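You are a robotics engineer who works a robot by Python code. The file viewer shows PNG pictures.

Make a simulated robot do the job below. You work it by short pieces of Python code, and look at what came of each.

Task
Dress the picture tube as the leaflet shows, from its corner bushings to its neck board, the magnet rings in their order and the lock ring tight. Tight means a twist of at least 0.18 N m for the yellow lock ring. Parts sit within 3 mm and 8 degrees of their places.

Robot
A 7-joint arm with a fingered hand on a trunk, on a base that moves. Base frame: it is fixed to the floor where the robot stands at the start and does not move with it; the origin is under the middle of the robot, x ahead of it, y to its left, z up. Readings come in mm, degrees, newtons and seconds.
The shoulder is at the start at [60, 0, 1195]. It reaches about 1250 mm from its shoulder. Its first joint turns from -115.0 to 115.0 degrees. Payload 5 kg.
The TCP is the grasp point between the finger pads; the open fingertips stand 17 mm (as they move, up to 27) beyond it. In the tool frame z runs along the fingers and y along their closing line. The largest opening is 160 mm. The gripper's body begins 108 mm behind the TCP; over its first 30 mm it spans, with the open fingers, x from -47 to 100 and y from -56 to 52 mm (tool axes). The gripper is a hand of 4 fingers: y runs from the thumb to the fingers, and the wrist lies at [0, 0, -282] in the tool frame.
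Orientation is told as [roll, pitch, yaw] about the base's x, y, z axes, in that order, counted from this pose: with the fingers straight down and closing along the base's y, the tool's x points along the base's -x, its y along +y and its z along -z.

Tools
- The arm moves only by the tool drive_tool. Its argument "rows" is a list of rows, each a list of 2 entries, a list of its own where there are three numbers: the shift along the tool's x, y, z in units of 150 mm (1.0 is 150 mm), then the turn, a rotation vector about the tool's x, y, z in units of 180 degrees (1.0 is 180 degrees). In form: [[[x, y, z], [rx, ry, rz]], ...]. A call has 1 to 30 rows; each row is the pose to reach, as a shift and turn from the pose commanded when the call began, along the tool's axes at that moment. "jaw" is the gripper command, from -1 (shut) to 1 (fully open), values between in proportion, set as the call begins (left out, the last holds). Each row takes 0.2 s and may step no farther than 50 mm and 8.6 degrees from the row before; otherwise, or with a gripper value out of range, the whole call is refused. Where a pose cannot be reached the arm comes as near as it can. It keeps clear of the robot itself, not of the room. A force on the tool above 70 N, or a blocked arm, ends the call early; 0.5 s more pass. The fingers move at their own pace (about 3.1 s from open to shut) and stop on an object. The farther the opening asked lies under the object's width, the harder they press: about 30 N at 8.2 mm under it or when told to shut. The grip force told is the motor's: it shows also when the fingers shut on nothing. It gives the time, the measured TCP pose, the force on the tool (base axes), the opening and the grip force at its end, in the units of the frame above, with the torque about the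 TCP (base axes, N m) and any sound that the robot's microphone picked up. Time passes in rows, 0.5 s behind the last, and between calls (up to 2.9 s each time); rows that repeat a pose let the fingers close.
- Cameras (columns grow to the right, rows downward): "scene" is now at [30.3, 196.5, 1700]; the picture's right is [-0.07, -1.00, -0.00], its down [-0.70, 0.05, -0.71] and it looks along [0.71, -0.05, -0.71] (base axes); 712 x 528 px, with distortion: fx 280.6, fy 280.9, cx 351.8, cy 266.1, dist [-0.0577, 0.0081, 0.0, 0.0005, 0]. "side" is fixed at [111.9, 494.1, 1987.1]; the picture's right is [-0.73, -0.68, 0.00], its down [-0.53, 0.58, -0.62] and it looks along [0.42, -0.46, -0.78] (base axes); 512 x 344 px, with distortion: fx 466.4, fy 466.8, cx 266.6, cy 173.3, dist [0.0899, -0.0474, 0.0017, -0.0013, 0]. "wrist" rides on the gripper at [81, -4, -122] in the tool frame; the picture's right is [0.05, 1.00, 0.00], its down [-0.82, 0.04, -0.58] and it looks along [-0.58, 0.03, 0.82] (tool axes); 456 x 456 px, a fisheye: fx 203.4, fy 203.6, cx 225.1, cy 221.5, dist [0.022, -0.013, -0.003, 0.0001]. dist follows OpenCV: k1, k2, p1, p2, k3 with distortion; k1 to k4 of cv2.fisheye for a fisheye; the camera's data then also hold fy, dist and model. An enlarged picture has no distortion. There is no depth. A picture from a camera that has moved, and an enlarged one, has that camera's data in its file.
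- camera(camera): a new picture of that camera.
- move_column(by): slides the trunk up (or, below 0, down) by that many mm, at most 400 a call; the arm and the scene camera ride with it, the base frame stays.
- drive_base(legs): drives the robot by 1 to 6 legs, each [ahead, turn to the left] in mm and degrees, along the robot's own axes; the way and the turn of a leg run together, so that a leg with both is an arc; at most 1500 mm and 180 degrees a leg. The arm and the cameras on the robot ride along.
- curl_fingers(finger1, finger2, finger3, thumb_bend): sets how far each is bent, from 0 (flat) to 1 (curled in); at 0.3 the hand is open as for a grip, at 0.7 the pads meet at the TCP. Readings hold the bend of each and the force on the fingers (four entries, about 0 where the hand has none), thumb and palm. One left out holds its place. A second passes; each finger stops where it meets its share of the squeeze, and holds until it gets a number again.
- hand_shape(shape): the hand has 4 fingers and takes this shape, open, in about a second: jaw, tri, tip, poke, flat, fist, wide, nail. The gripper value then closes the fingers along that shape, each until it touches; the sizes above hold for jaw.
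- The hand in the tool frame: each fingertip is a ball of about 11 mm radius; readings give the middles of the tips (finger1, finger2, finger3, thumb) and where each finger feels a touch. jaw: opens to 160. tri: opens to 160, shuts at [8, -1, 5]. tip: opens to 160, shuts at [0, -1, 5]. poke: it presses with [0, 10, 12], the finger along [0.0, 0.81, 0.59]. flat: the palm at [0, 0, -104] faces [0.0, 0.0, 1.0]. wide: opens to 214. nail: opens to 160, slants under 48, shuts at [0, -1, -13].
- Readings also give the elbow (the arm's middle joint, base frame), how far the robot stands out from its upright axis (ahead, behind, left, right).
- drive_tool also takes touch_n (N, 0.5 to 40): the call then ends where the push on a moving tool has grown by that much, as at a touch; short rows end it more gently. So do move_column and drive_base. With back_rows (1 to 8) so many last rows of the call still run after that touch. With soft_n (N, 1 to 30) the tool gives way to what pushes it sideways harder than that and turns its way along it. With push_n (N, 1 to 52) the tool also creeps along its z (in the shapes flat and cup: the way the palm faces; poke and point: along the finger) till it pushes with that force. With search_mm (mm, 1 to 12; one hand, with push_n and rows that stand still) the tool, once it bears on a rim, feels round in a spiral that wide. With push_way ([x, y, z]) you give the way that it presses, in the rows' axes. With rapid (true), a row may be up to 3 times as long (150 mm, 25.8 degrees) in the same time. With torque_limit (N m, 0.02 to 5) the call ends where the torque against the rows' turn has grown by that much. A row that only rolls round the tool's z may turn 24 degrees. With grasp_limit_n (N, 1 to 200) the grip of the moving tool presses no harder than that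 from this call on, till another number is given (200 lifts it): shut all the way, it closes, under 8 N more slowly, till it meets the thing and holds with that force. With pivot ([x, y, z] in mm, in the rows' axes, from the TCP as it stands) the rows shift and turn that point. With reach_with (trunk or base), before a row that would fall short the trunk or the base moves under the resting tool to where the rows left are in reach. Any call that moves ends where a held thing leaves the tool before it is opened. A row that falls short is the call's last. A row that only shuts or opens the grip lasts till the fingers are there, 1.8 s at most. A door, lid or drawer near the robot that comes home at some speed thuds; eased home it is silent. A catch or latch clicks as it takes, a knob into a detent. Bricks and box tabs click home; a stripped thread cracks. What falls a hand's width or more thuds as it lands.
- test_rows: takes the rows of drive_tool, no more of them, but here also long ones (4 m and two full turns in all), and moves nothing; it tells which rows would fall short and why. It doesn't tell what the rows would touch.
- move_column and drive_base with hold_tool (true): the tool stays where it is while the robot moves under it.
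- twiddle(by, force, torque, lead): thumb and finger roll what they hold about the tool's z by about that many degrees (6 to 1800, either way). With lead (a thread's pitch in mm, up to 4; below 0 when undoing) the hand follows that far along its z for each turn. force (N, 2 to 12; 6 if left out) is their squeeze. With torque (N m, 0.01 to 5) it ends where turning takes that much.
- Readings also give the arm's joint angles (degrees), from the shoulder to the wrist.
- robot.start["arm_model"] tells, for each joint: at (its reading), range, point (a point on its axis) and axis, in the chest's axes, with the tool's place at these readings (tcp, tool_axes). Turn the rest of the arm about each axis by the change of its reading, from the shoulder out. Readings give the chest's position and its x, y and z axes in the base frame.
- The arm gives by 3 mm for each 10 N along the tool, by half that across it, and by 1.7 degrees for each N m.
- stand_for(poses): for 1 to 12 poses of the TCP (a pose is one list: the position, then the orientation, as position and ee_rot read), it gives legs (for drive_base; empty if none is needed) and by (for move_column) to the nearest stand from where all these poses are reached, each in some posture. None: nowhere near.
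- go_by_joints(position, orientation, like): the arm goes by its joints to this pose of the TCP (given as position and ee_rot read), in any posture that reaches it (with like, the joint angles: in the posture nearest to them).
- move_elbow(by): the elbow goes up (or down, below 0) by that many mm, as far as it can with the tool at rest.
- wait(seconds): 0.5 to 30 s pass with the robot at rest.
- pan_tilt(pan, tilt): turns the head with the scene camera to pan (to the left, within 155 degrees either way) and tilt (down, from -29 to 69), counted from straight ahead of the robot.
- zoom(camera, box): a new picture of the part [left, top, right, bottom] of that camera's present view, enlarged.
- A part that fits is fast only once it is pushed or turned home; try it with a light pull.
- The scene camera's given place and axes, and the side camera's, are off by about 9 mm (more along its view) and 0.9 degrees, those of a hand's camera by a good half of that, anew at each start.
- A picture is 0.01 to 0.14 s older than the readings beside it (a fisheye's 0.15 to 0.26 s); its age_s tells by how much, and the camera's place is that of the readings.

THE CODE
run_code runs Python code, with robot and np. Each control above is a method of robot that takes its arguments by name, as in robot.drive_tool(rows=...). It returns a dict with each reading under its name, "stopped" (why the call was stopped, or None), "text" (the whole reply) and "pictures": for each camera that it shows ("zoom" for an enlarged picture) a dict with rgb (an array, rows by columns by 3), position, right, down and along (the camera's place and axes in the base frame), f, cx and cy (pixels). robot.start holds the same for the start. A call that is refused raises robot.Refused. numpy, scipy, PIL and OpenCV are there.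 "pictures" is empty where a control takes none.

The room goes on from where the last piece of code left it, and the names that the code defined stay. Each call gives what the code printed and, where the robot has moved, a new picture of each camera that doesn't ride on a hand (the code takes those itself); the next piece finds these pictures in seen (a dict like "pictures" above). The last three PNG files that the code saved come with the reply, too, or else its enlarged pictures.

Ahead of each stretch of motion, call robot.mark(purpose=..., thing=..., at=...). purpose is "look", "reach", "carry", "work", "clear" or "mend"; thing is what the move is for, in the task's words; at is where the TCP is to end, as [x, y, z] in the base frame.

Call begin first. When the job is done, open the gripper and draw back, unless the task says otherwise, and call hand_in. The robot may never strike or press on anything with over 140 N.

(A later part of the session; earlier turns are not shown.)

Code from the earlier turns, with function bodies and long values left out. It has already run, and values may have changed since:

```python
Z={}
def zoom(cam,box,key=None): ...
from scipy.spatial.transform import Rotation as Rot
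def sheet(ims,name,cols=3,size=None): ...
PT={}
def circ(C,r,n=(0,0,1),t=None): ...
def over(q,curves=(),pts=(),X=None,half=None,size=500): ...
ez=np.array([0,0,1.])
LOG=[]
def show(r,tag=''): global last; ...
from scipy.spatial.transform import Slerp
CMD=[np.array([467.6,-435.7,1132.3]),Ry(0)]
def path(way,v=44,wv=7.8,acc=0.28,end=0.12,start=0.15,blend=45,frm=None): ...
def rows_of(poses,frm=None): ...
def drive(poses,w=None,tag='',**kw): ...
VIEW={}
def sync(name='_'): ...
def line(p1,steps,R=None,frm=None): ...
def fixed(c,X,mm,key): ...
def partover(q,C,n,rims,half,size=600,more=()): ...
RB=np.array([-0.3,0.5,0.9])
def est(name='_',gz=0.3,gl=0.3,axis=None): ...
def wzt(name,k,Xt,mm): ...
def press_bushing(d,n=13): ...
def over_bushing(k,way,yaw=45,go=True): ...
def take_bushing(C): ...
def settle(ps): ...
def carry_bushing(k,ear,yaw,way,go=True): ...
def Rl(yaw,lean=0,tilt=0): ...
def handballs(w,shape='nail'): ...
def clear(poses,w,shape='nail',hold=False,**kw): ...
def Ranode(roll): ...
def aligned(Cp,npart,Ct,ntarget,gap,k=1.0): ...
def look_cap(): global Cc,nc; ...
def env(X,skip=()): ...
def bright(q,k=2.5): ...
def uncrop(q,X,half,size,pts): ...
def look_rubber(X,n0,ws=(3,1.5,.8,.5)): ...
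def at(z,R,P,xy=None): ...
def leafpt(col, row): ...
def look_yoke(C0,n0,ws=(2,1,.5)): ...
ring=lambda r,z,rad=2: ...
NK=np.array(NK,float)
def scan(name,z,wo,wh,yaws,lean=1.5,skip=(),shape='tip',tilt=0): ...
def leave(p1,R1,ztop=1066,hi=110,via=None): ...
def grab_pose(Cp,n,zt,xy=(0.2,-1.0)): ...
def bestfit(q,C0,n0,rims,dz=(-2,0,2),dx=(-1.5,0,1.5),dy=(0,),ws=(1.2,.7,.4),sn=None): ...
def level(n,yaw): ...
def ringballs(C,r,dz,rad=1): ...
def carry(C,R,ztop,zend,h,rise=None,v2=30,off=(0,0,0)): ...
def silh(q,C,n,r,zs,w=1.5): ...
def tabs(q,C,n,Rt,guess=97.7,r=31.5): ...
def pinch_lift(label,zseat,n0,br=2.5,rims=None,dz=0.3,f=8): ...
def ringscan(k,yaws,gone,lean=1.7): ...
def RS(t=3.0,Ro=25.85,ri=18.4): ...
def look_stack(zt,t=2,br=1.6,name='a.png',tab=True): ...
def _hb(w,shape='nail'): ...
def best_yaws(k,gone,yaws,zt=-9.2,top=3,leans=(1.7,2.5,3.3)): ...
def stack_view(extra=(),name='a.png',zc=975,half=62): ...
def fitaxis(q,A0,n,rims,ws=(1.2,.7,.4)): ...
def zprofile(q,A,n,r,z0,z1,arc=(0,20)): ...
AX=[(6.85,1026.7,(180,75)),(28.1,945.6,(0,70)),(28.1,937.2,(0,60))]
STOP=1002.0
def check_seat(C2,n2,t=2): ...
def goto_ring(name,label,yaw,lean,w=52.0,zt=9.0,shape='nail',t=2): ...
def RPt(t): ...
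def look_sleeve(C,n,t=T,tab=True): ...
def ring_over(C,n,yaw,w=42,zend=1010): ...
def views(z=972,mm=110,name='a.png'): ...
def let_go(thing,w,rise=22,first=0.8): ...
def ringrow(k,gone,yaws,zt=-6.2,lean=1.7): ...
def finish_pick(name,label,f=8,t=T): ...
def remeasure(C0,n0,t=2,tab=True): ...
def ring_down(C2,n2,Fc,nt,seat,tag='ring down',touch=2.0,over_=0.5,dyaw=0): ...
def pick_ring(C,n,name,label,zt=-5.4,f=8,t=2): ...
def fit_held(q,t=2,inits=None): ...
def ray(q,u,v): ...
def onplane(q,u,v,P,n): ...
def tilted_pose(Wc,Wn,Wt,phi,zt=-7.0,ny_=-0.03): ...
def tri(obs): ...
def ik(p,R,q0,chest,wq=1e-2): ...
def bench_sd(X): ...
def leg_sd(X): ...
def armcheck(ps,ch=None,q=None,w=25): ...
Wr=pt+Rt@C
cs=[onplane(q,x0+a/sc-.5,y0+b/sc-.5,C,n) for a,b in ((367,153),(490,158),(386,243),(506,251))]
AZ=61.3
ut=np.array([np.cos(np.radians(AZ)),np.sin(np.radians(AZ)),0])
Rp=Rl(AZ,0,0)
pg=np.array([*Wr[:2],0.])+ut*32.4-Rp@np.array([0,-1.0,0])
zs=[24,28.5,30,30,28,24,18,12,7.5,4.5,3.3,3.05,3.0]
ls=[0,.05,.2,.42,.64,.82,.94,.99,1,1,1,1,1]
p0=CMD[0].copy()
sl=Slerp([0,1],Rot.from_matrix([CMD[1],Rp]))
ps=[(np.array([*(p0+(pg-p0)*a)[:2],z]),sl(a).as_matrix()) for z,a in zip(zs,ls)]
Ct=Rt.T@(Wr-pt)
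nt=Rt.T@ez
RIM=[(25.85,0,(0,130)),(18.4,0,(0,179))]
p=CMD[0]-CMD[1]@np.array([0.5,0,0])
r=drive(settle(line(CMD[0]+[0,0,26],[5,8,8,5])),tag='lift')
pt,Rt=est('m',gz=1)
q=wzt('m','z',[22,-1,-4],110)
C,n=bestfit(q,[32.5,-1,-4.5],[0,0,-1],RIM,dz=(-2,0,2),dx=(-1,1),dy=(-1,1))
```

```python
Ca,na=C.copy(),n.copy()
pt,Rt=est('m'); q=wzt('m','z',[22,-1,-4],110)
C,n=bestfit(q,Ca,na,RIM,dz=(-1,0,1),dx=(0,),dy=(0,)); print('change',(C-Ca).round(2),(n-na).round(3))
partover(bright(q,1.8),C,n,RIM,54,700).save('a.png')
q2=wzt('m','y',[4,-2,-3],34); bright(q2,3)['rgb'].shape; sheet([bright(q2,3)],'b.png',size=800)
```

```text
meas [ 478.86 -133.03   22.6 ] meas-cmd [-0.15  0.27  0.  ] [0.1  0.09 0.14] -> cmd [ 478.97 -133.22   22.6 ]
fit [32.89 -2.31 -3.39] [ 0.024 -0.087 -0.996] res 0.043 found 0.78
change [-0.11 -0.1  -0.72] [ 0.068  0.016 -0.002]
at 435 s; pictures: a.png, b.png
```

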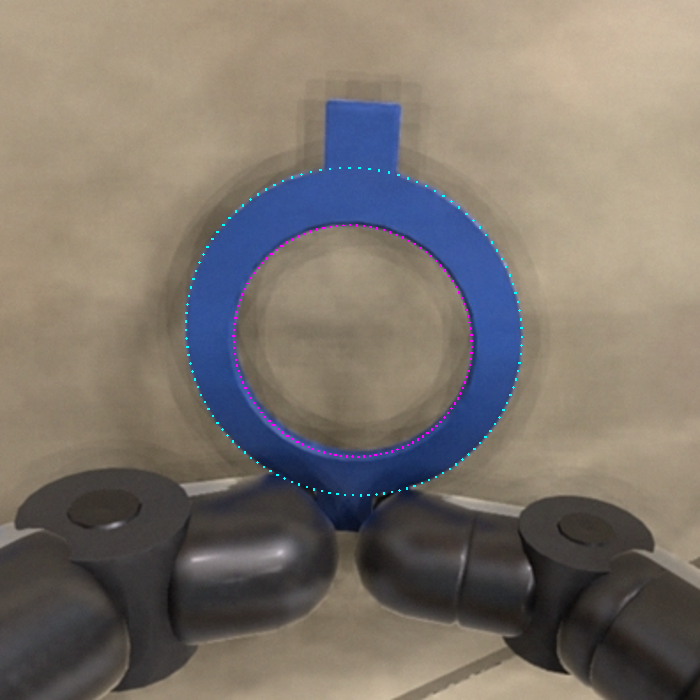

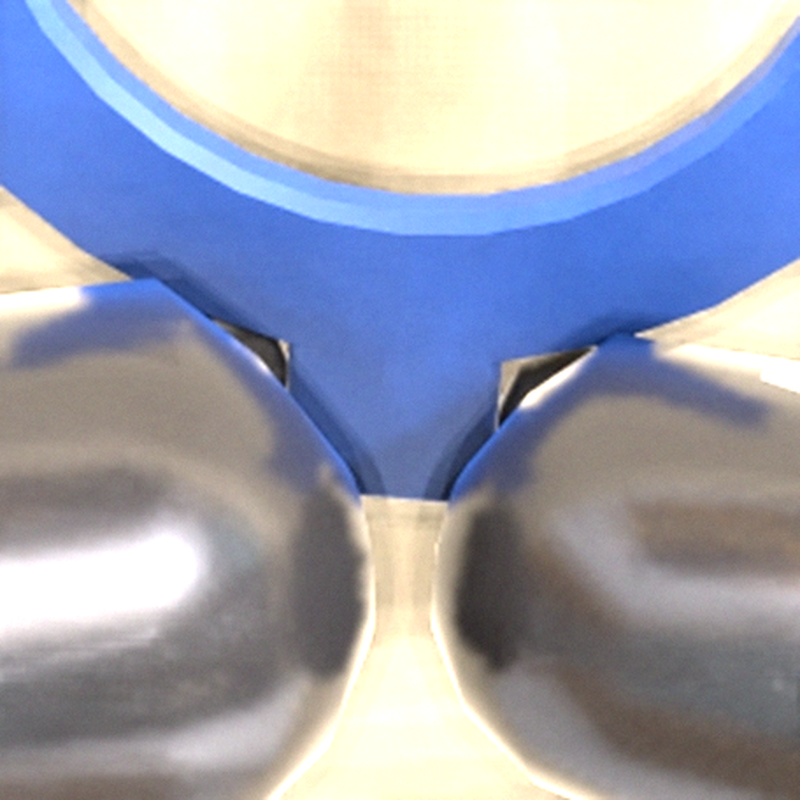

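```python
Ch,nh=(C+Ca)/2,(n+na)/2
q=np.array(last['joint angles'],float); ch=np.array(last['chest position'])
def follow(ps,q,ch):
    qs=[]
    for p,R in ps: q,e=ik(p,R,q,ch); qs.append(np.r_[q,e])
    qs=np.array(qs); return q,qs
for yawf,y1,y2 in ((97.7,65,85),(-82.3,20,-60)):
    P1=np.array([300.,-165,140]); ps=path([(P1,Rl(y1))]); q1,_=follow(ps,q,ch)
    ch2=ch+[0,0,398]; P2=np.array([310.,-215,1085]); ps=path([(np.array([290.,-180,830]),None),(P2,Rl(y2))],frm=(P1+[0,0,398],Rl(y1))); q2,qs=follow(ps,q1,ch2)
    print('up',q1.round(),q2.round(),qs[:,7].max().round(1),qs[:,5].min().round())
    ch3=ch2+[280,0,0]; Rk=level(nh,yawf); pk=at(1052,Rk,Ch)
    ps=path([(pk,Rk),(pk-[0,0,70],Rk)],frm=(P2+[280,0,0],Rl(y2))); q3,qs=follow(ps,q2,ch3); print(yawf,pk.round(),q3.round(),qs[:,7].max().round(1))
for t,l in LOG[-60:]:
    if t in('ring down',): print(t,l['ee_rot'],l['joint angles'])
```

```text
up [  19.   76.    2.  103.  -66.    2. -108.] [  66.   30.   56.  114.  -32.   52. -169.] 0.0 2.0
97.7 [ 681. -274. 1049.] [  67.   54.   61.  104.  -56.   53. -170.] 0.0
up [ 18.  76.   1. 103. -44.   1. -84.] [ 31.  20.  11. 114.  -5.  46. -48.] 0.0 1.0
-82.3 [ 694. -339. 1049.] [ 28.  42.   2.  90.  -6.  52. -30.] 0.0
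ring down [13.3, 0.4, -40.0] [53.8, 42.7, 31.3, 99.2, -11.6, 41.0, -71.3]
ring down [3.1, -0.3, -38.6] [45.5, 41.4, 25.5, 97.9, -19.6, 44.4, -63.1]
ring down [1.9, -0.5, -36.2] [41.3, 40.2, 20.3, 97.8, -16.1, 44.2, -67.8]
ring down [1.5, 0.0, -55.1] [38.5, 39.5, 16.8, 97.8, -13.5, 44.1, -50.7]
ring down [1.9, 0.2, -24.6] [52.9, 44.9, 37.8, 97.0, -32.0, 49.6, -67.5]
at 435 s; pictures: none, as the robot has not moved
```

```python
P1=np.array([305.,-175,345]); 
ps=settle(path([(CMD[0]+[-75,-12,45],None,70),(P1,Rl(0))],v=32,wv=6,acc=0.2,start=0.12)); print(len(ps))
q1,qs=follow(ps,np.array(last['joint angles'],float),np.array(last['chest position'])); print(qs[::2].round())
worst,hw,lg=armcheck(ps,w=2)
tx=robot.test_rows(rows=rows_of(ps))['text']; print(tx[:100]); assert tx.startswith('every row') and lg>30 and worst>110 and qs[:,5].min()>10
robot.mark(purpose='mend',thing='second blue magnet ring: bring it back up to the neck',at=[694,-339,981])
r=drive(ps,tag='out from under')
pt,Rt=est('m'); q=wzt('m','z',[22,-1,-4],110)
C,n=bestfit(q,Ch,nh,RIM,dz=(-1,0,1),dx=(0,),dy=(0,)); print('change',(C-Ch).round(2),(n-nh).round(3))
partover(bright(q,1.8),C,n,RIM,54,700).save('a.png')
```

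```text
19
[[  26.   98.   26.   63.  -58.   31. -128.    0.]
 [  27.   95.   23.   69.  -58.   27. -121.    0.]
 [  26.   88.   17.   80.  -57.   21. -108.    0.]
 [  24.   80.   13.   91.  -53.   15.  -97.    0.]
 [  24.   73.   10.   99.  -49.   13.  -90.    0.]
 [  24.   66.    9.  106.  -45.   12.  -84.    0.]
 [  25.   59.    9.  112.  -41.   12.  -79.    0.]
 [  26.   55.   10.  115.  -38.   13.  -76.    0.]
 [  27.   53.   10.  117.  -37.   13.  -75.    0.]
 [  27.   53.   10.  117.  -37.   13.  -75.    0.]]
q [ 27.  53.  10. 117. -37.  13. -75.] elbow [ 162. -186. 1067.] arm axis-bench 170 hand-bench 134 hand-leg 51.5
every row is in reach
fingertips at the last pose, as now bent (base frame): [[275.0, -69.0, 345.0],
out from under t 438.7 pos [304.6, -173.2, 345.5] rot [0.0, -0.1, -0.2] F [-0.4, 0.2, -0.1] T [-0.03, -0.02, 0.01] w 0.6 gf 4.8 ff [0.0, 4.6, 0.0, 0.1, 4.8, 0.0] stop None
    touch: [-, [3.0, 2.3, -1.6], -, [1.9, -6.9, -1.5]]
    joints allow a turn about the tool's z of: [340.0, 0.0]
   read-cmd [-0.4  1.8  0.5] [-0.  -0.1 -0.2] tips [-0.1, 10.1, -11.0] [0.3, -15.5, -13.2] q [27.4, 52.8, 10.4, 116.9, -37.9, 13.5, -73.7] chest [-279.1, -0.8, 800.2]
   meas [ 304.25 -174.28  343.96] meas-cmd [-0.75  0.72 -1.04] [-0.01 -0.09 -0.18] -> cmd [ 304.77 -174.78  344.69]
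fit [32.88 -1.56 -2.44] [-0.032  0.118 -0.993] res 0.068 found 0.92
change [-0.07  0.7   0.59] [-0.023  0.213  0.002]
at 439 s; pictures: scene, side, a.png
```

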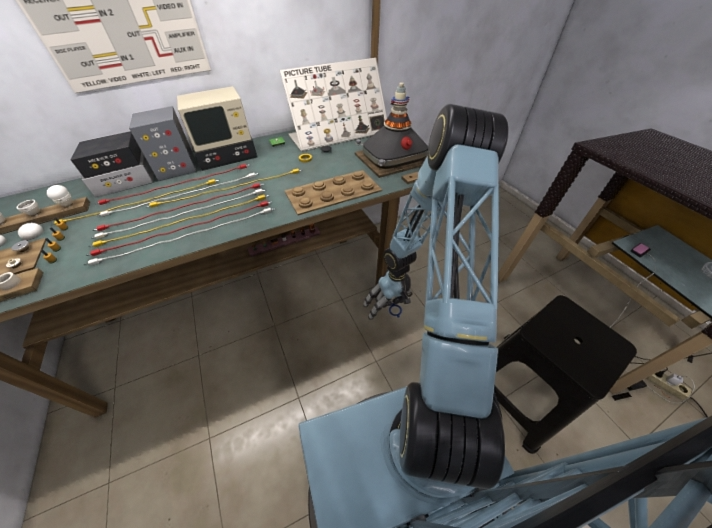

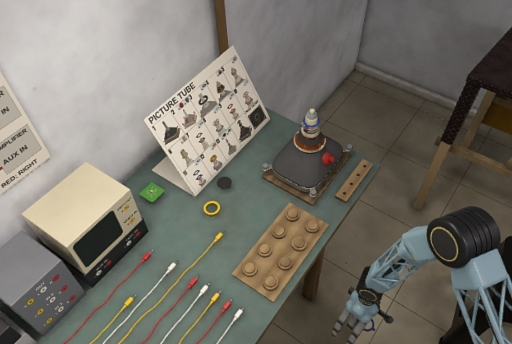

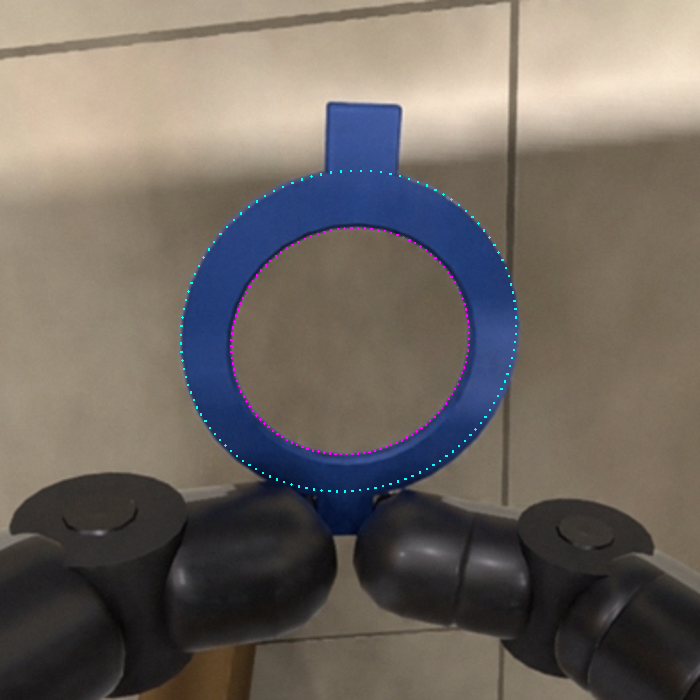

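```python
Cb,nb=C.copy(),n.copy()
r=robot.wait(seconds=1.0); show(r,'wait'); print(r['fingertips'])
pt,Rt=est('m'); q=wzt('m','z',[22,-1,-4],110)
C,n=bestfit(q,Cb,nb,RIM,dz=(-1,0,1),dx=(0,),dy=(0,)); print('change',(C-Cb).round(2),(n-nb).round(3))
partover(bright(q,1.8),C,n,RIM,54,700).save('a.png')
q2=wzt('m','y',[4,-2,-3],34); sheet([bright(q2,3)],'b.png',size=800)
```

```text
wait t 439.7 pos [304.5, -173.2, 345.3] rot [0.0, -0.1, -0.2] F [0.4, -0.9, -0.9] T [-0.02, 0.02, 0.0] w 0.5 gf 4.8 ff [0.0, 5.0, 0.0, 0.0, 5.2, 0.0] stop None
    mean force: [-0.22, 0.16, -0.02]
    touch: [-, [2.5, 2.9, -1.0], -, [1.8, -7.2, -2.2]]
[[29.2, 100.1, 1.1], [-0.1, 10.1, -11.0], [-30.4, 99.8, 2.3], [0.3, -15.5, -13.2]]
   meas [ 304.17 -174.31  343.79] meas-cmd [-0.61  0.47 -0.9 ] [-0.   -0.06 -0.14] -> cmd [ 304.59 -174.64  344.42]
fit [32.89 -1.7  -2.39] [-0.031  0.1   -0.995] res 0.056 found 0.91
change [ 0.02 -0.15  0.04] [ 0.002 -0.018 -0.002]
at 440 s; pictures: scene, side, a.png, b.png
```

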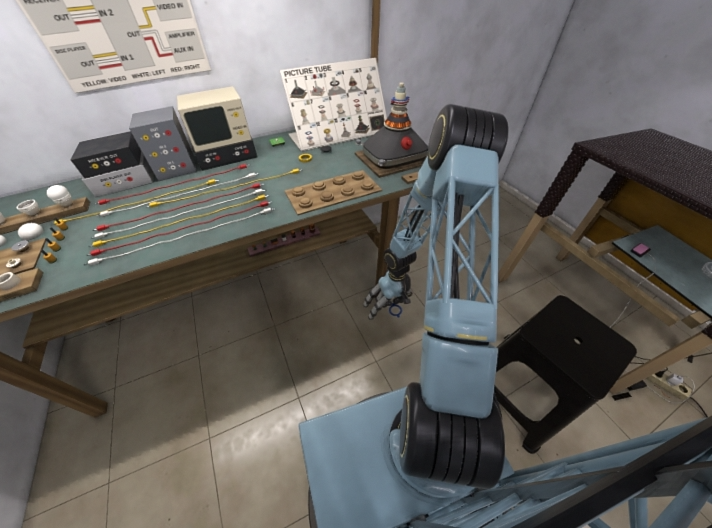

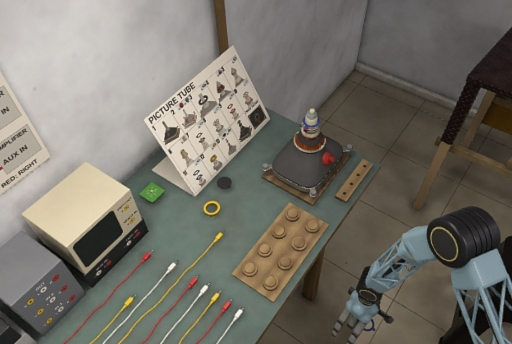

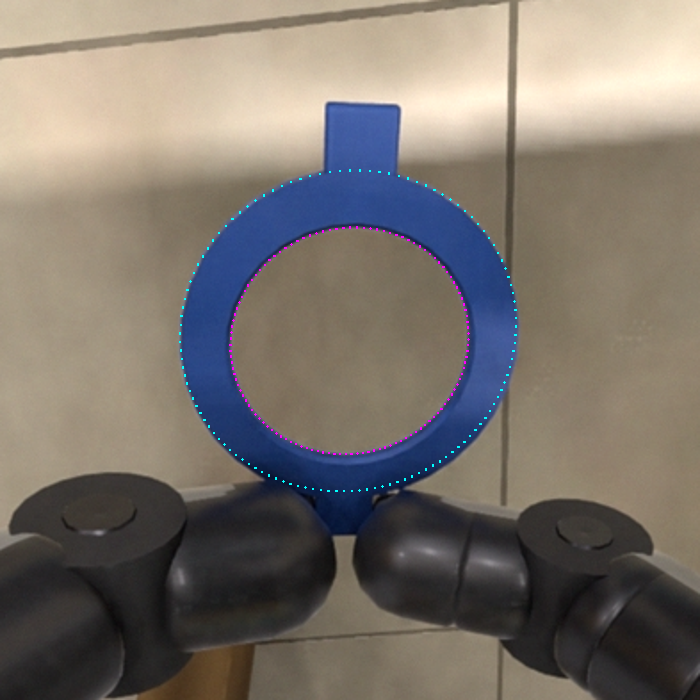

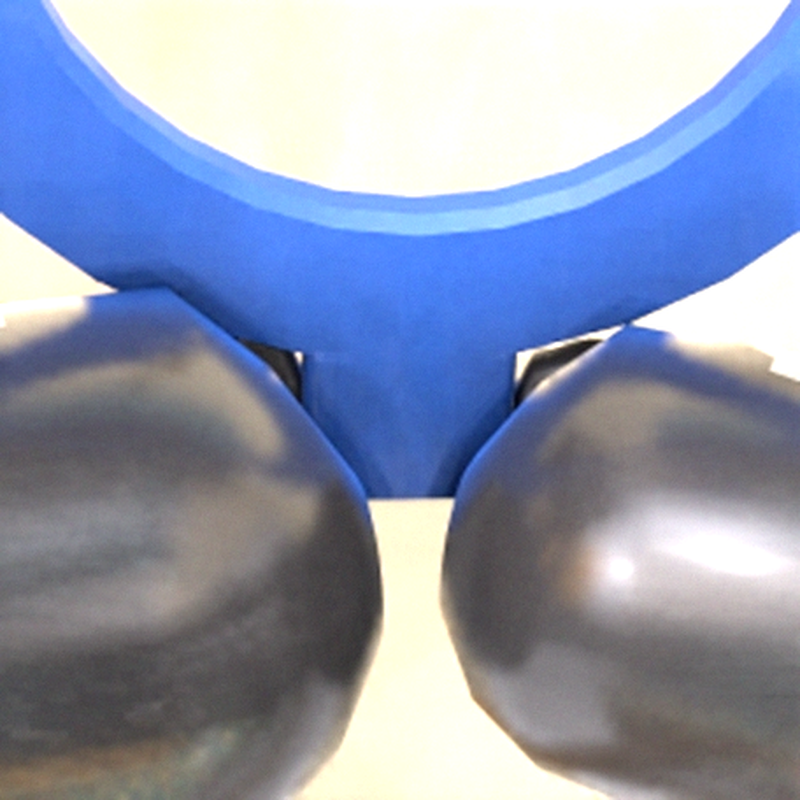

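```python
Ch,nh=C.copy(),n.copy()
r=robot.move_column(by=398); show(r,'up'); print(r['chest position'],r['elbow'])
assert not r['stopped'] and r['grip_force']>3 and r['finger forces'][1]>3
CMD[0]=np.array(r['position'])-RB
Rk=level(nh,-82.3); pk=at(1056,Rk,Ch); print(pk)
P2=np.array([pk[0]-280-40,pk[1]+12,1078.])
ps=settle(path([(CMD[0]+[5,-30,150],None,120),(P2,Rk)],v=34,wv=6.5,acc=0.2,start=0.12)); print(len(ps))
q1,qs=follow(ps,np.array(r['joint angles'],float),np.array(r['chest position'])); print(qs[::3].round())
worst,hw,lg=armcheck(ps,w=2)
tx=robot.test_rows(rows=rows_of(ps))['text']; print(tx[:100]); assert tx.startswith('every row') and hw>50 and worst>110 and qs[:,5].min()>10
r=drive(ps,tag='hand up')
pt,Rt=est('m'); q=wzt('m','z',[22,-1,-4],110)
C,n=bestfit(q,Ch,nh,RIM,dz=(-1,0,1),dx=(0,),dy=(0,)); print('change',(C-Ch).round(2),(n-nh).round(3))
partover(bright(q,1.8),C,n,RIM,54,700).save('a.png')
```

```text
up t 445.2 pos [306.0, -173.4, 743.0] rot [0.0, -0.1, -0.2] F [0.3, 0.6, 0.7] T [-0.01, -0.01, -0.06] w 0.3 gf 4.4 ff [0.1, 5.0, 0.0, 0.0, 5.4, 0.0] stop None
    touch: [-, [3.0, 0.7, -2.6], -, [2.9, -7.8, -0.9]]
[-278.6, -1.3, 1198.5] [162.8, -182.7, 1468.8]
[ 693.5884 -339.178  1054.794 ]
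20
[[ 27.  53.  10. 117. -36.  13. -75.   0.]
 [ 30.  48.  12. 118. -31.  16. -71.   0.]
 [ 34.  40.  15. 118. -21.  22. -64.   0.]
 [ 37.  33.  15. 116. -13.  29. -56.   0.]
 [ 37.  29.  12. 110.  -6.  37. -46.   0.]
 [ 36.  28.   9. 104.  -3.  43. -37.   0.]
 [ 36.  28.   9. 103.  -3.  44. -35.   0.]]
q [ 36.  28.   9. 103.  -3.  44. -35.] elbow [   2. -155. 1621.] arm axis-bench 310 hand-bench 89 hand-leg 226.3
every row is in reach
fingertips at the last pose, as now bent (base frame): [[466.0, -284.0, 1087.0
hand up t 449.4 pos [371.1, -326.7, 1080.8] rot [5.9, -1.9, -82.5] F [0.0, 0.0, 0.1] T [0.03, -0.02, 0.0] w 0.0 gf 5.4 ff [0.0, 4.8, 0.0, 0.1, 5.1, 0.1] stop None
    touch: [-, [2.8, 2.3, -1.2], -, [2.1, -7.7, -0.3]]
    joints allow a turn about the tool's z of: [260.0, -180.0]
   read-cmd [-2.5  0.5  2.8] [-0.12 -0.2  -0.11] tips [-0.3, 9.8, -11.5] [0.4, -16.7, -13.0] q [36.4, 27.3, 8.5, 103.0, -2.8, 44.1, -34.7] chest [-278.7, -1.2, 1198.5]
   meas [ 371.25 -326.78 1079.18] meas-cmd [-2.34  0.4   1.18] [-0.14 -0.14 -0.07] -> cmd [ 372.89 -327.06 1078.35]
fit [32.9  -2.45 -1.73] [-0.03   0.001 -1.   ] res 0.058 found 0.90
change [ 0.   -0.74  0.66] [ 0.001 -0.099 -0.005]
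at 449 s; pictures: scene, side, a.png
```

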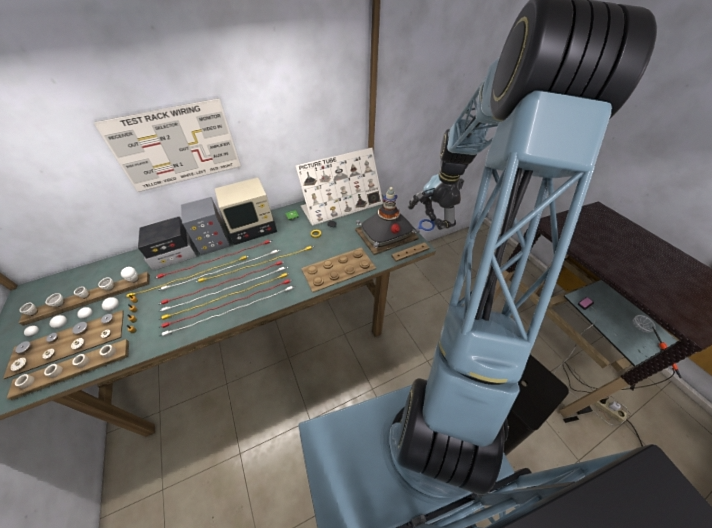

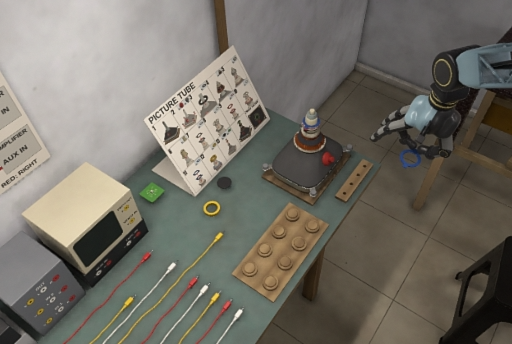

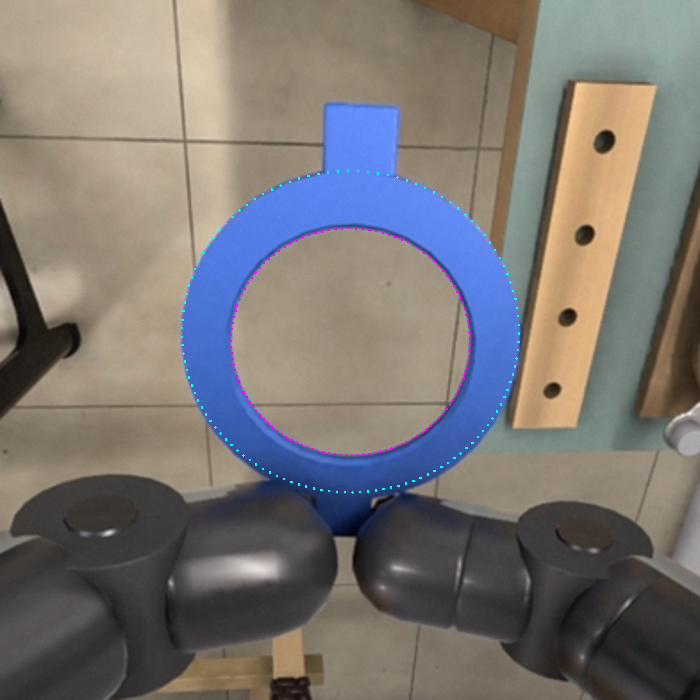

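```python
Ch,nh=C.copy(),n.copy()
r=robot.drive_base(legs=[[279,0]]); show(r,'forward'); print(r['robot x, y, heading'],r['chest position'])
assert not r['stopped'] and r['finger forces'][1]>3
sync('m'); CMD[0]=(CMD[0]+np.array(r['position'])-RB)/2
pt,Rt=VIEW['m']['tool']; q=wzt('m','z',[22,-1,-4],130)
C,n=bestfit(q,Ch,nh,RIM,dz=(-1,0,1),dx=(0,),dy=(0,)); print('change',(C-Ch).round(2),(n-nh).round(3))
nt=Rt.T@ez; A0=Rt.T@(np.array([*NK[:2],1000])-pt); print(A0)
q3=wzt('m','y',A0,130); A1,e=fitaxis(q3,A0,nt,AX,ws=(2.5,1.5,1,.6,.4)); print('axis',A1.round(2),e,'world',(pt+Rt@A1).round(1))
sheet([partover(bright(q,1.5),C,n,RIM,60,700),over(bright(q3,1.5),[circ(A1+nt*(z-1000),r_,nt) for r_,z,_ in AX]+[circ(A1+nt*2,18,nt)],[],A1,62,700)],'a.png')
```

```text
forward t 451.8 pos [649.2, -328.5, 1080.6] rot [5.6, -1.9, -82.5] F [0.1, 0.1, 0.3] T [0.05, 0.02, -0.01] w 0.0 gf 4.5 ff [0.0, 4.7, 0.0, 0.0, 5.1, 0.0] stop None
    touch: [-, [3.7, 2.0, -1.0], -, [2.5, -8.1, -0.1]]
[-1.6, 1.1, -0.2] [-0.5, -0.6, 1198.6]
   true [ 648.75 -327.46 1078.2 ] [  5.6   -1.77 -82.53] true-cmd [275.87  -0.4   -0.15]
fit [33.   -2.53 -1.78] [-0.027 -0.006 -1.   ] res 0.108 found 0.93
change [ 0.1  -0.08 -0.05] [ 0.003 -0.006 -0.   ]
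[17.9016 33.1468 81.3085]
axis [19.14 32.08 83.41] 0.11382301589793155 world [ 686.3 -305.7  997.8]
at 452 s; pictures: scene, side, a.png
```

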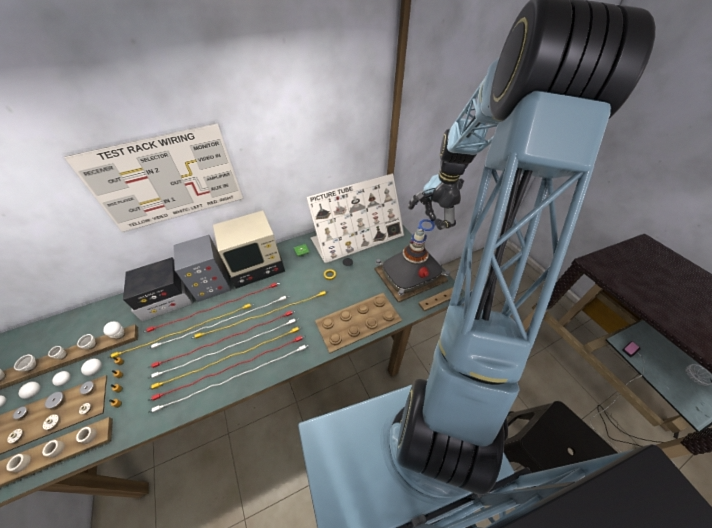

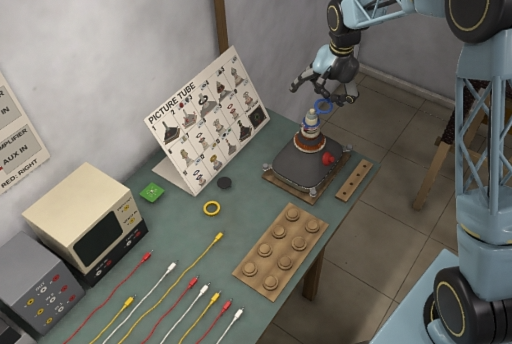

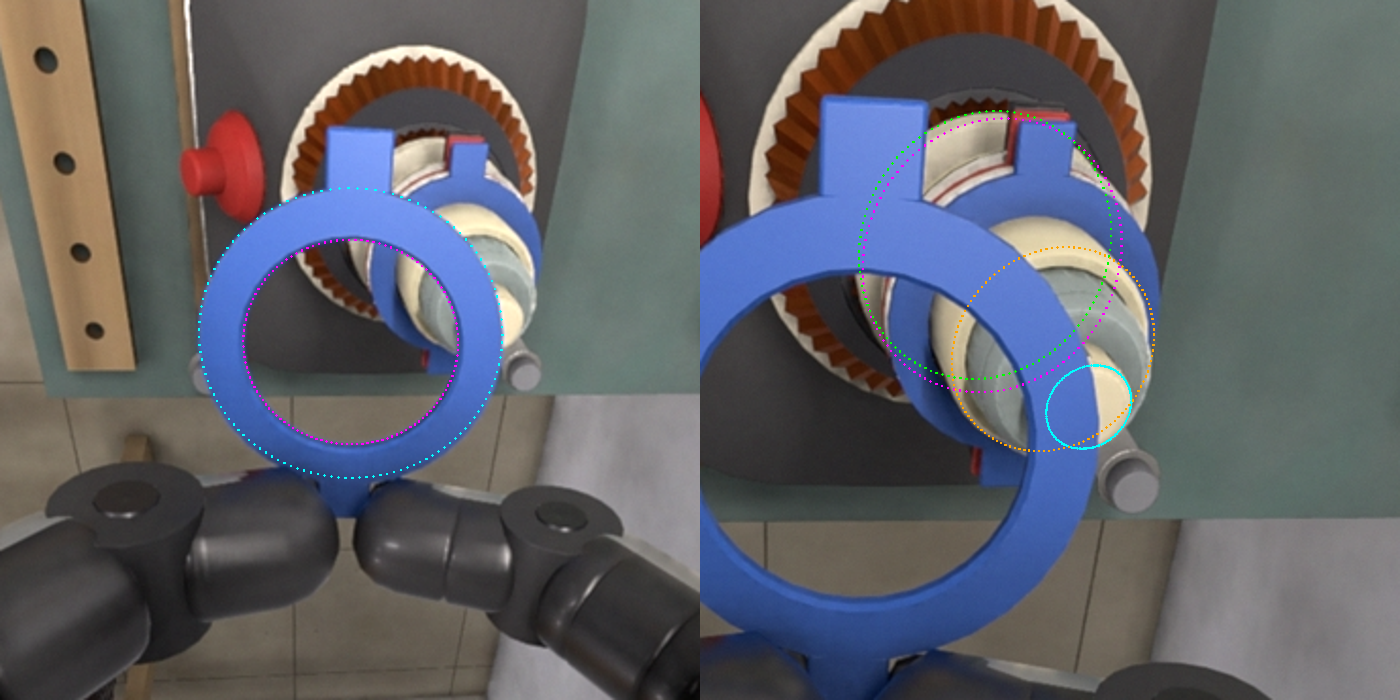

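```python
Ch,nh=(C+Ch)/2,(n+nh)/2
Rk=level(nh,-82.3); off=np.array([-0.5,0.5,0])
pA=at(1046,Rk,Ch)+off; pB=at(1010,Rk,Ch)+off
ps=settle(path([(pA,Rk,14),(pB,Rk)],v=16,wv=3,acc=0.25,start=0.2,end=0.12)); print(len(ps))
for p,R in ps: print((p+R@Ch-[*NK[:2],0]).round(1),end=' ')
held=[[*x,1.2] for r_ in(19.6,24.7) for x in circ(Ch-nh*1.2,r_,nh)[::5]]
c=clear(ps,2,'nail',held=held,n=6); print(c); assert c[0][0]>2
robot.mark(purpose='carry',thing='second blue magnet ring',at=at(983.7,Rk,Ch).round().tolist())
r=drive(ps,tag='ring over sleeve')
pt,Rt=est('m'); q=wzt('m','z',[33,-2,10],130); nt=Rt.T@ez
RM=[(25.85,0,(0,110)),(18.4,0,(0,90))]
C2,n2=bestfit(q,Ch,nh,RM,dz=(-1,0,1),dx=(0,),dy=(0,),sn=3); print('change',(C2-Ch).round(2),(n2-nh).round(3))
A0=Rt.T@(np.array([*NK[:2],1000])-pt); A1,e=fitaxis(q,A0,nt,AX,ws=(1.5,1,.6,.4))
for nm_,Y in (('pose',A0),('picture',A1)): k=(C2-Y)@nt; print(nm_,'offset',(Y+nt*k-C2).round(2),'ring top z',round(1000+k,1))
print(tabs(q,C2,n2,Rt,r=30))
over(bright(q,1.3),[circ(A1+nt*(z-1000),r_,nt) for r_,z,_ in AX]+[circ(C2,25.85,n2),circ(C2,18.4,n2),circ(A1+nt*13,14.5,nt)],[],A1,50,1000).save('b.png')
views(1000,90)
```

```text
12
[ -42.8   10.4 1077.7] [ -37.7    9.2 1073.9] [ -29.8    7.3 1068. ] [ -19.     4.8 1059.9] [  -7.9    2.2 1051.1] [  -1.2    0.7 1038.6] [  -0.5    0.5 1026.1] [  -0.5    0.5 1017.1] [  -0.5    0.5 1011.7] [  -0.5    0.5 1010.2] [  -0.5    0.5 1010. ] [  -0.5    0.5 1010. ] [(3.2, 'held', 'neck', 8), (6.6, 'held', 'seat_sleeve', 11), (10.2, 'pinch', 'neck', 11), (10.3, 'held', 'spigot', 6), (14.6, 'fingers', 'neck', 11), (14.8, 'pinch', 'spigot', 8)]
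ring over sleeve t 454.2 pos [694.6, -338.6, 1010.4] rot [0.0, -1.7, -82.3] F [0.6, 0.2, -0.2] T [-0.01, -0.02, -0.01] w 0.0 gf 5.1 ff [0.1, 4.7, 0.0, 0.0, 5.0, 0.1] stop None
    touch: [-, [2.3, 2.5, -0.8], -, [2.2, -7.9, -0.8]]
    joints allow a turn about the tool's z of: [250.0, -180.0]
   read-cmd [0.9 0.  1.2] [-0.06 -0.15  0.  ] tips [-0.3, 9.8, -11.5] [0.4, -16.7, -13.0] q [31.6, 38.2, 5.8, 93.6, -6.7, 47.8, -30.2] chest [-0.5, -0.6, 1198.6]
   meas [ 693.75 -339.2  1009.25] meas-cmd [ 0.06 -0.57  0.08] [ 0.02 -0.07 -0.04] -> cmd [ 693.71 -338.81 1009.19]
fit [33.42 -2.3  -2.91] [ 0.058  0.021 -0.998] res 0.083 found 0.80
change [ 0.47  0.19 -1.15] [0.087 0.023 0.002]
pose offset [-0.7   0.21  0.02] ring top z 1011.2
picture offset [-0.21 -0.26  0.01] ring top z 1012.8
[97.4 96.4]
at 454 s; pictures: scene, side, b.png, a.png
```

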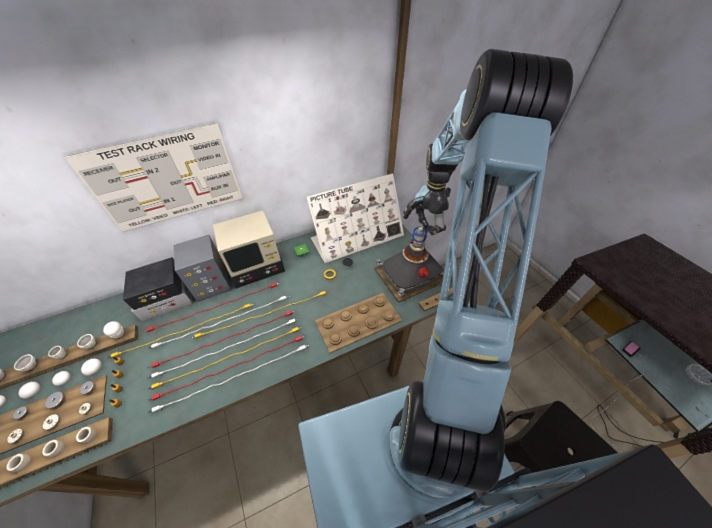

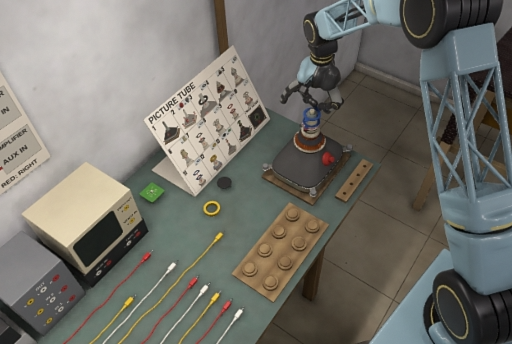

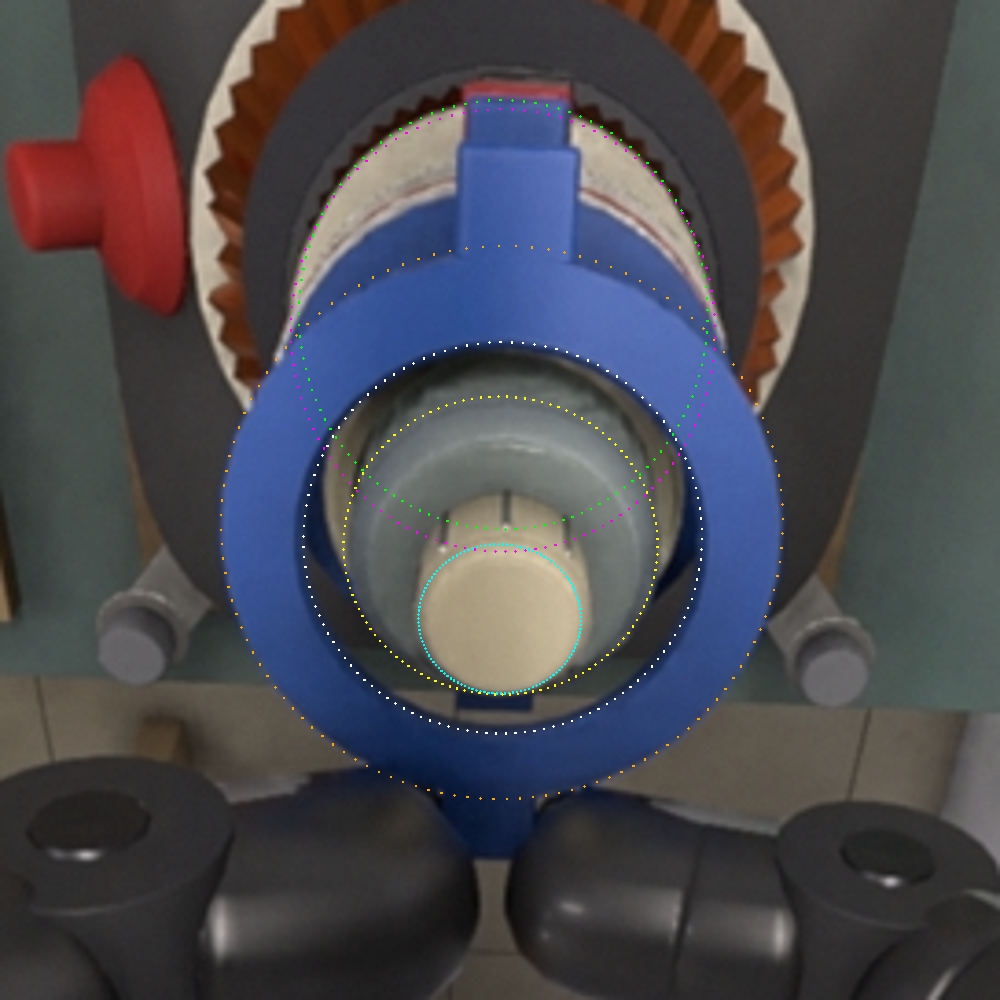

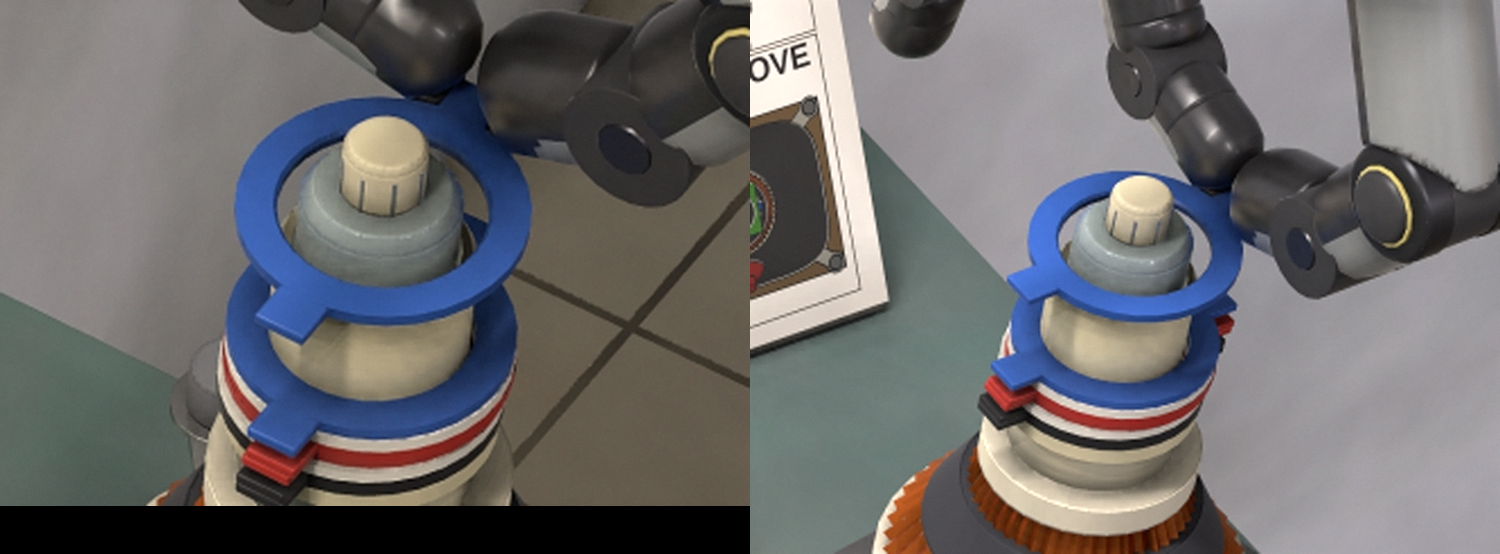

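```python
C3,n3=bestfit(q,Ch,nh,[(25.85,0,(0,130)),(18.4,0,(0,100))],dz=(-.5,.5),dx=(0,),dy=(0,),sn=1.0)
for nm_,Y in (('pose',A0),('picture',A1)): k=(C3-Y)@nt; print(nm_,'offset',(Y+nt*k-C3).round(2),'ring top z',round(1000+k,1))
Fc=(A1*2+A0)/3+np.array([0,.2,0]); Fc=Fc+nt*(STOP-1000)
C4=(C3+Ch)/2; n4=(n3+nh)/2; k=(C4-Fc)@nt; print(k,(Fc+nt*k-C4).round(2))
left=ring_down(C4,n4,Fc,nt,983.7-STOP,touch=1.5,over_=-0.3,dyaw=0.4)
pt,Rt=VIEW['m']['tool']; q=wzt('m','z',[33,-2,0],110); sheet([bright(q,1.3)],'b.png',size=800); views(985,90)
```

```text
fit [33.58 -2.36 -3.29] [ 0.041  0.003 -0.999] res 0.097 found 0.81
pose offset [-0.87  0.26  0.02] ring top z 1011.6
picture offset [-0.37 -0.2   0.01] ring top z 1013.2
9.911647848226883 [-0.2   0.22  0.  ]
ring down t 457.1 pos [695.2, -338.5, 981.8] rot [0.0, 0.3, -82.0] F [-0.2, 0.0, 0.8] T [0.01, 0.03, -0.01] w 0.0 gf 5.5 ff [0.1, 4.8, 0.0, 0.0, 5.2, 0.1] stop None
    touch: [-, [3.1, 2.1, -1.3], -, [2.2, -8.4, -1.6]]
    joints allow a turn about the tool's z of: [250.0, -180.0]
   read-cmd [1.  0.4 1.6] [ 0.01  0.02 -0.09] tips [-0.3, 9.8, -11.5] [0.4, -16.7, -13.0] q [32.8, 40.7, 6.6, 93.2, -5.6, 46.6, -31.8] chest [-0.5, -0.6, 1198.6]
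   meas [ 694.52 -339.07  980.93] meas-cmd [ 0.34 -0.22  0.75] [ 0.04  0.07 -0.12] -> cmd [ 694.28 -338.92  980.41]
went 27.7 of 28.2
at 457 s; pictures: scene, side, b.png, a.png
```

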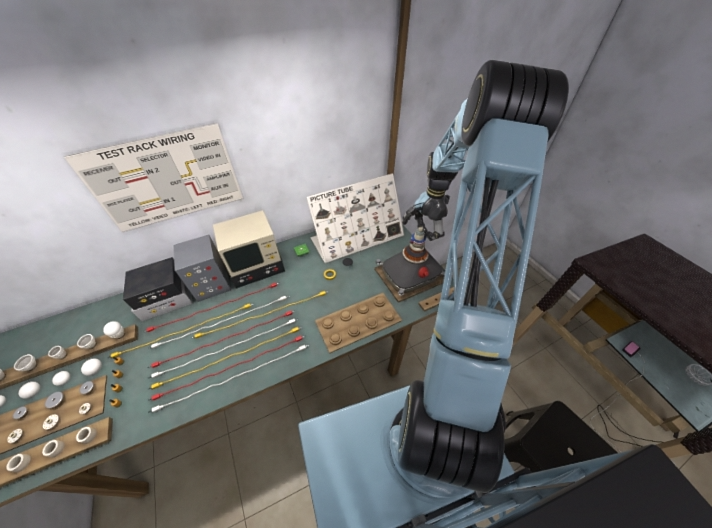

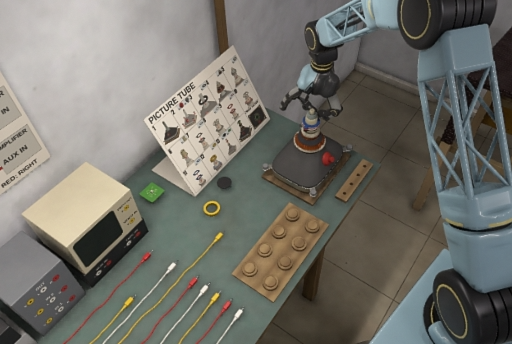

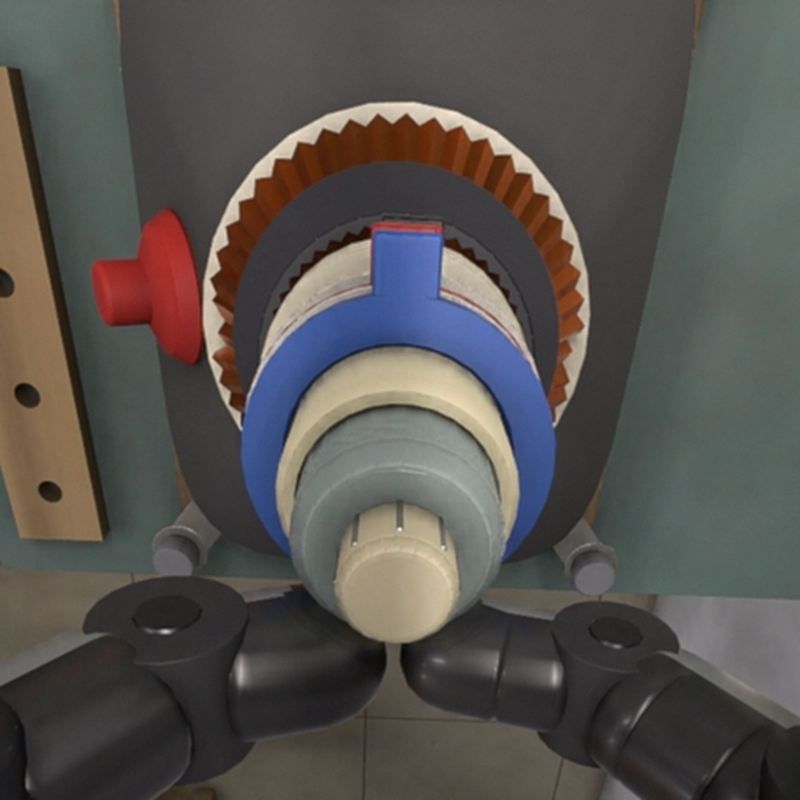

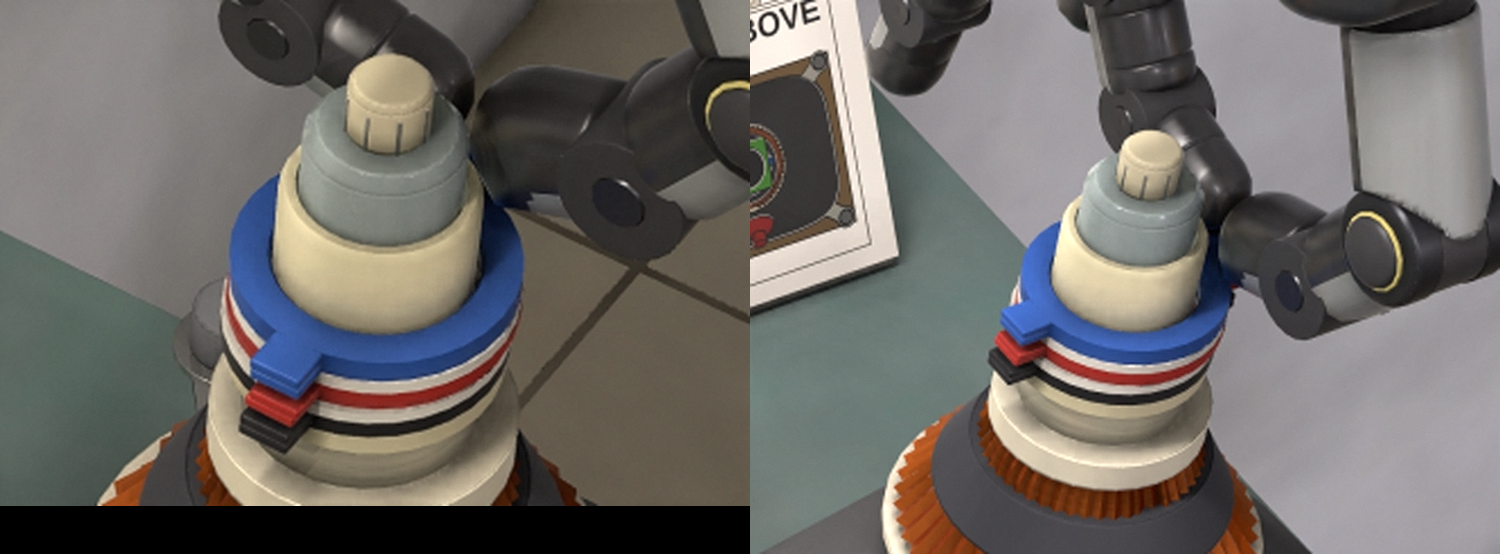

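```python
a=zoom('side',[140,40,280,200],'d_lf'); b=zoom('scene',[300,168,410,268],'s_lf')
sheet([bright(Z['d_lf'],1.3),bright(Z['s_lf'],1.2)],'a.png',size=900)
fixed('side',PT['yellow'],90,'d_y'); fixed('scene',PT['yellow'],90,'s_y'); sheet([bright(Z['d_y'],1.3),bright(Z['s_y'],1.3)],'b.png',size=750)
print([k for k in Z if 'l' in k][:60])
```

```text
['w_leaf', 's0_yellow', 'd0_yellow', 's0_sleeve', 'd0_sleeve', 's0_clamp', 'd0_clamp', 'd0_blue1', 'd0_black1', 'd0_black2', 'd0_blue2', 'w0_blue2', 'w0_black2', 'w0_blue1', 's0_blue1', 's0_black1', 's0_black2', 's0_blue2', 'd0_funnel', 's_leaf', 'd_leaf', 'w5_all', 'd12_sleeve', 'd12_clamp', 'd12_yellow', 'wr_l42', 'wr_l32', 'wr_l22', 'wr_l30', 'wr_l40', 'wr_l20', 'd_cl', 's_cl', 's_fl', 'd_fl', 'd_lf', 's_lf']
at 457 s; pictures: a.png, b.png
```

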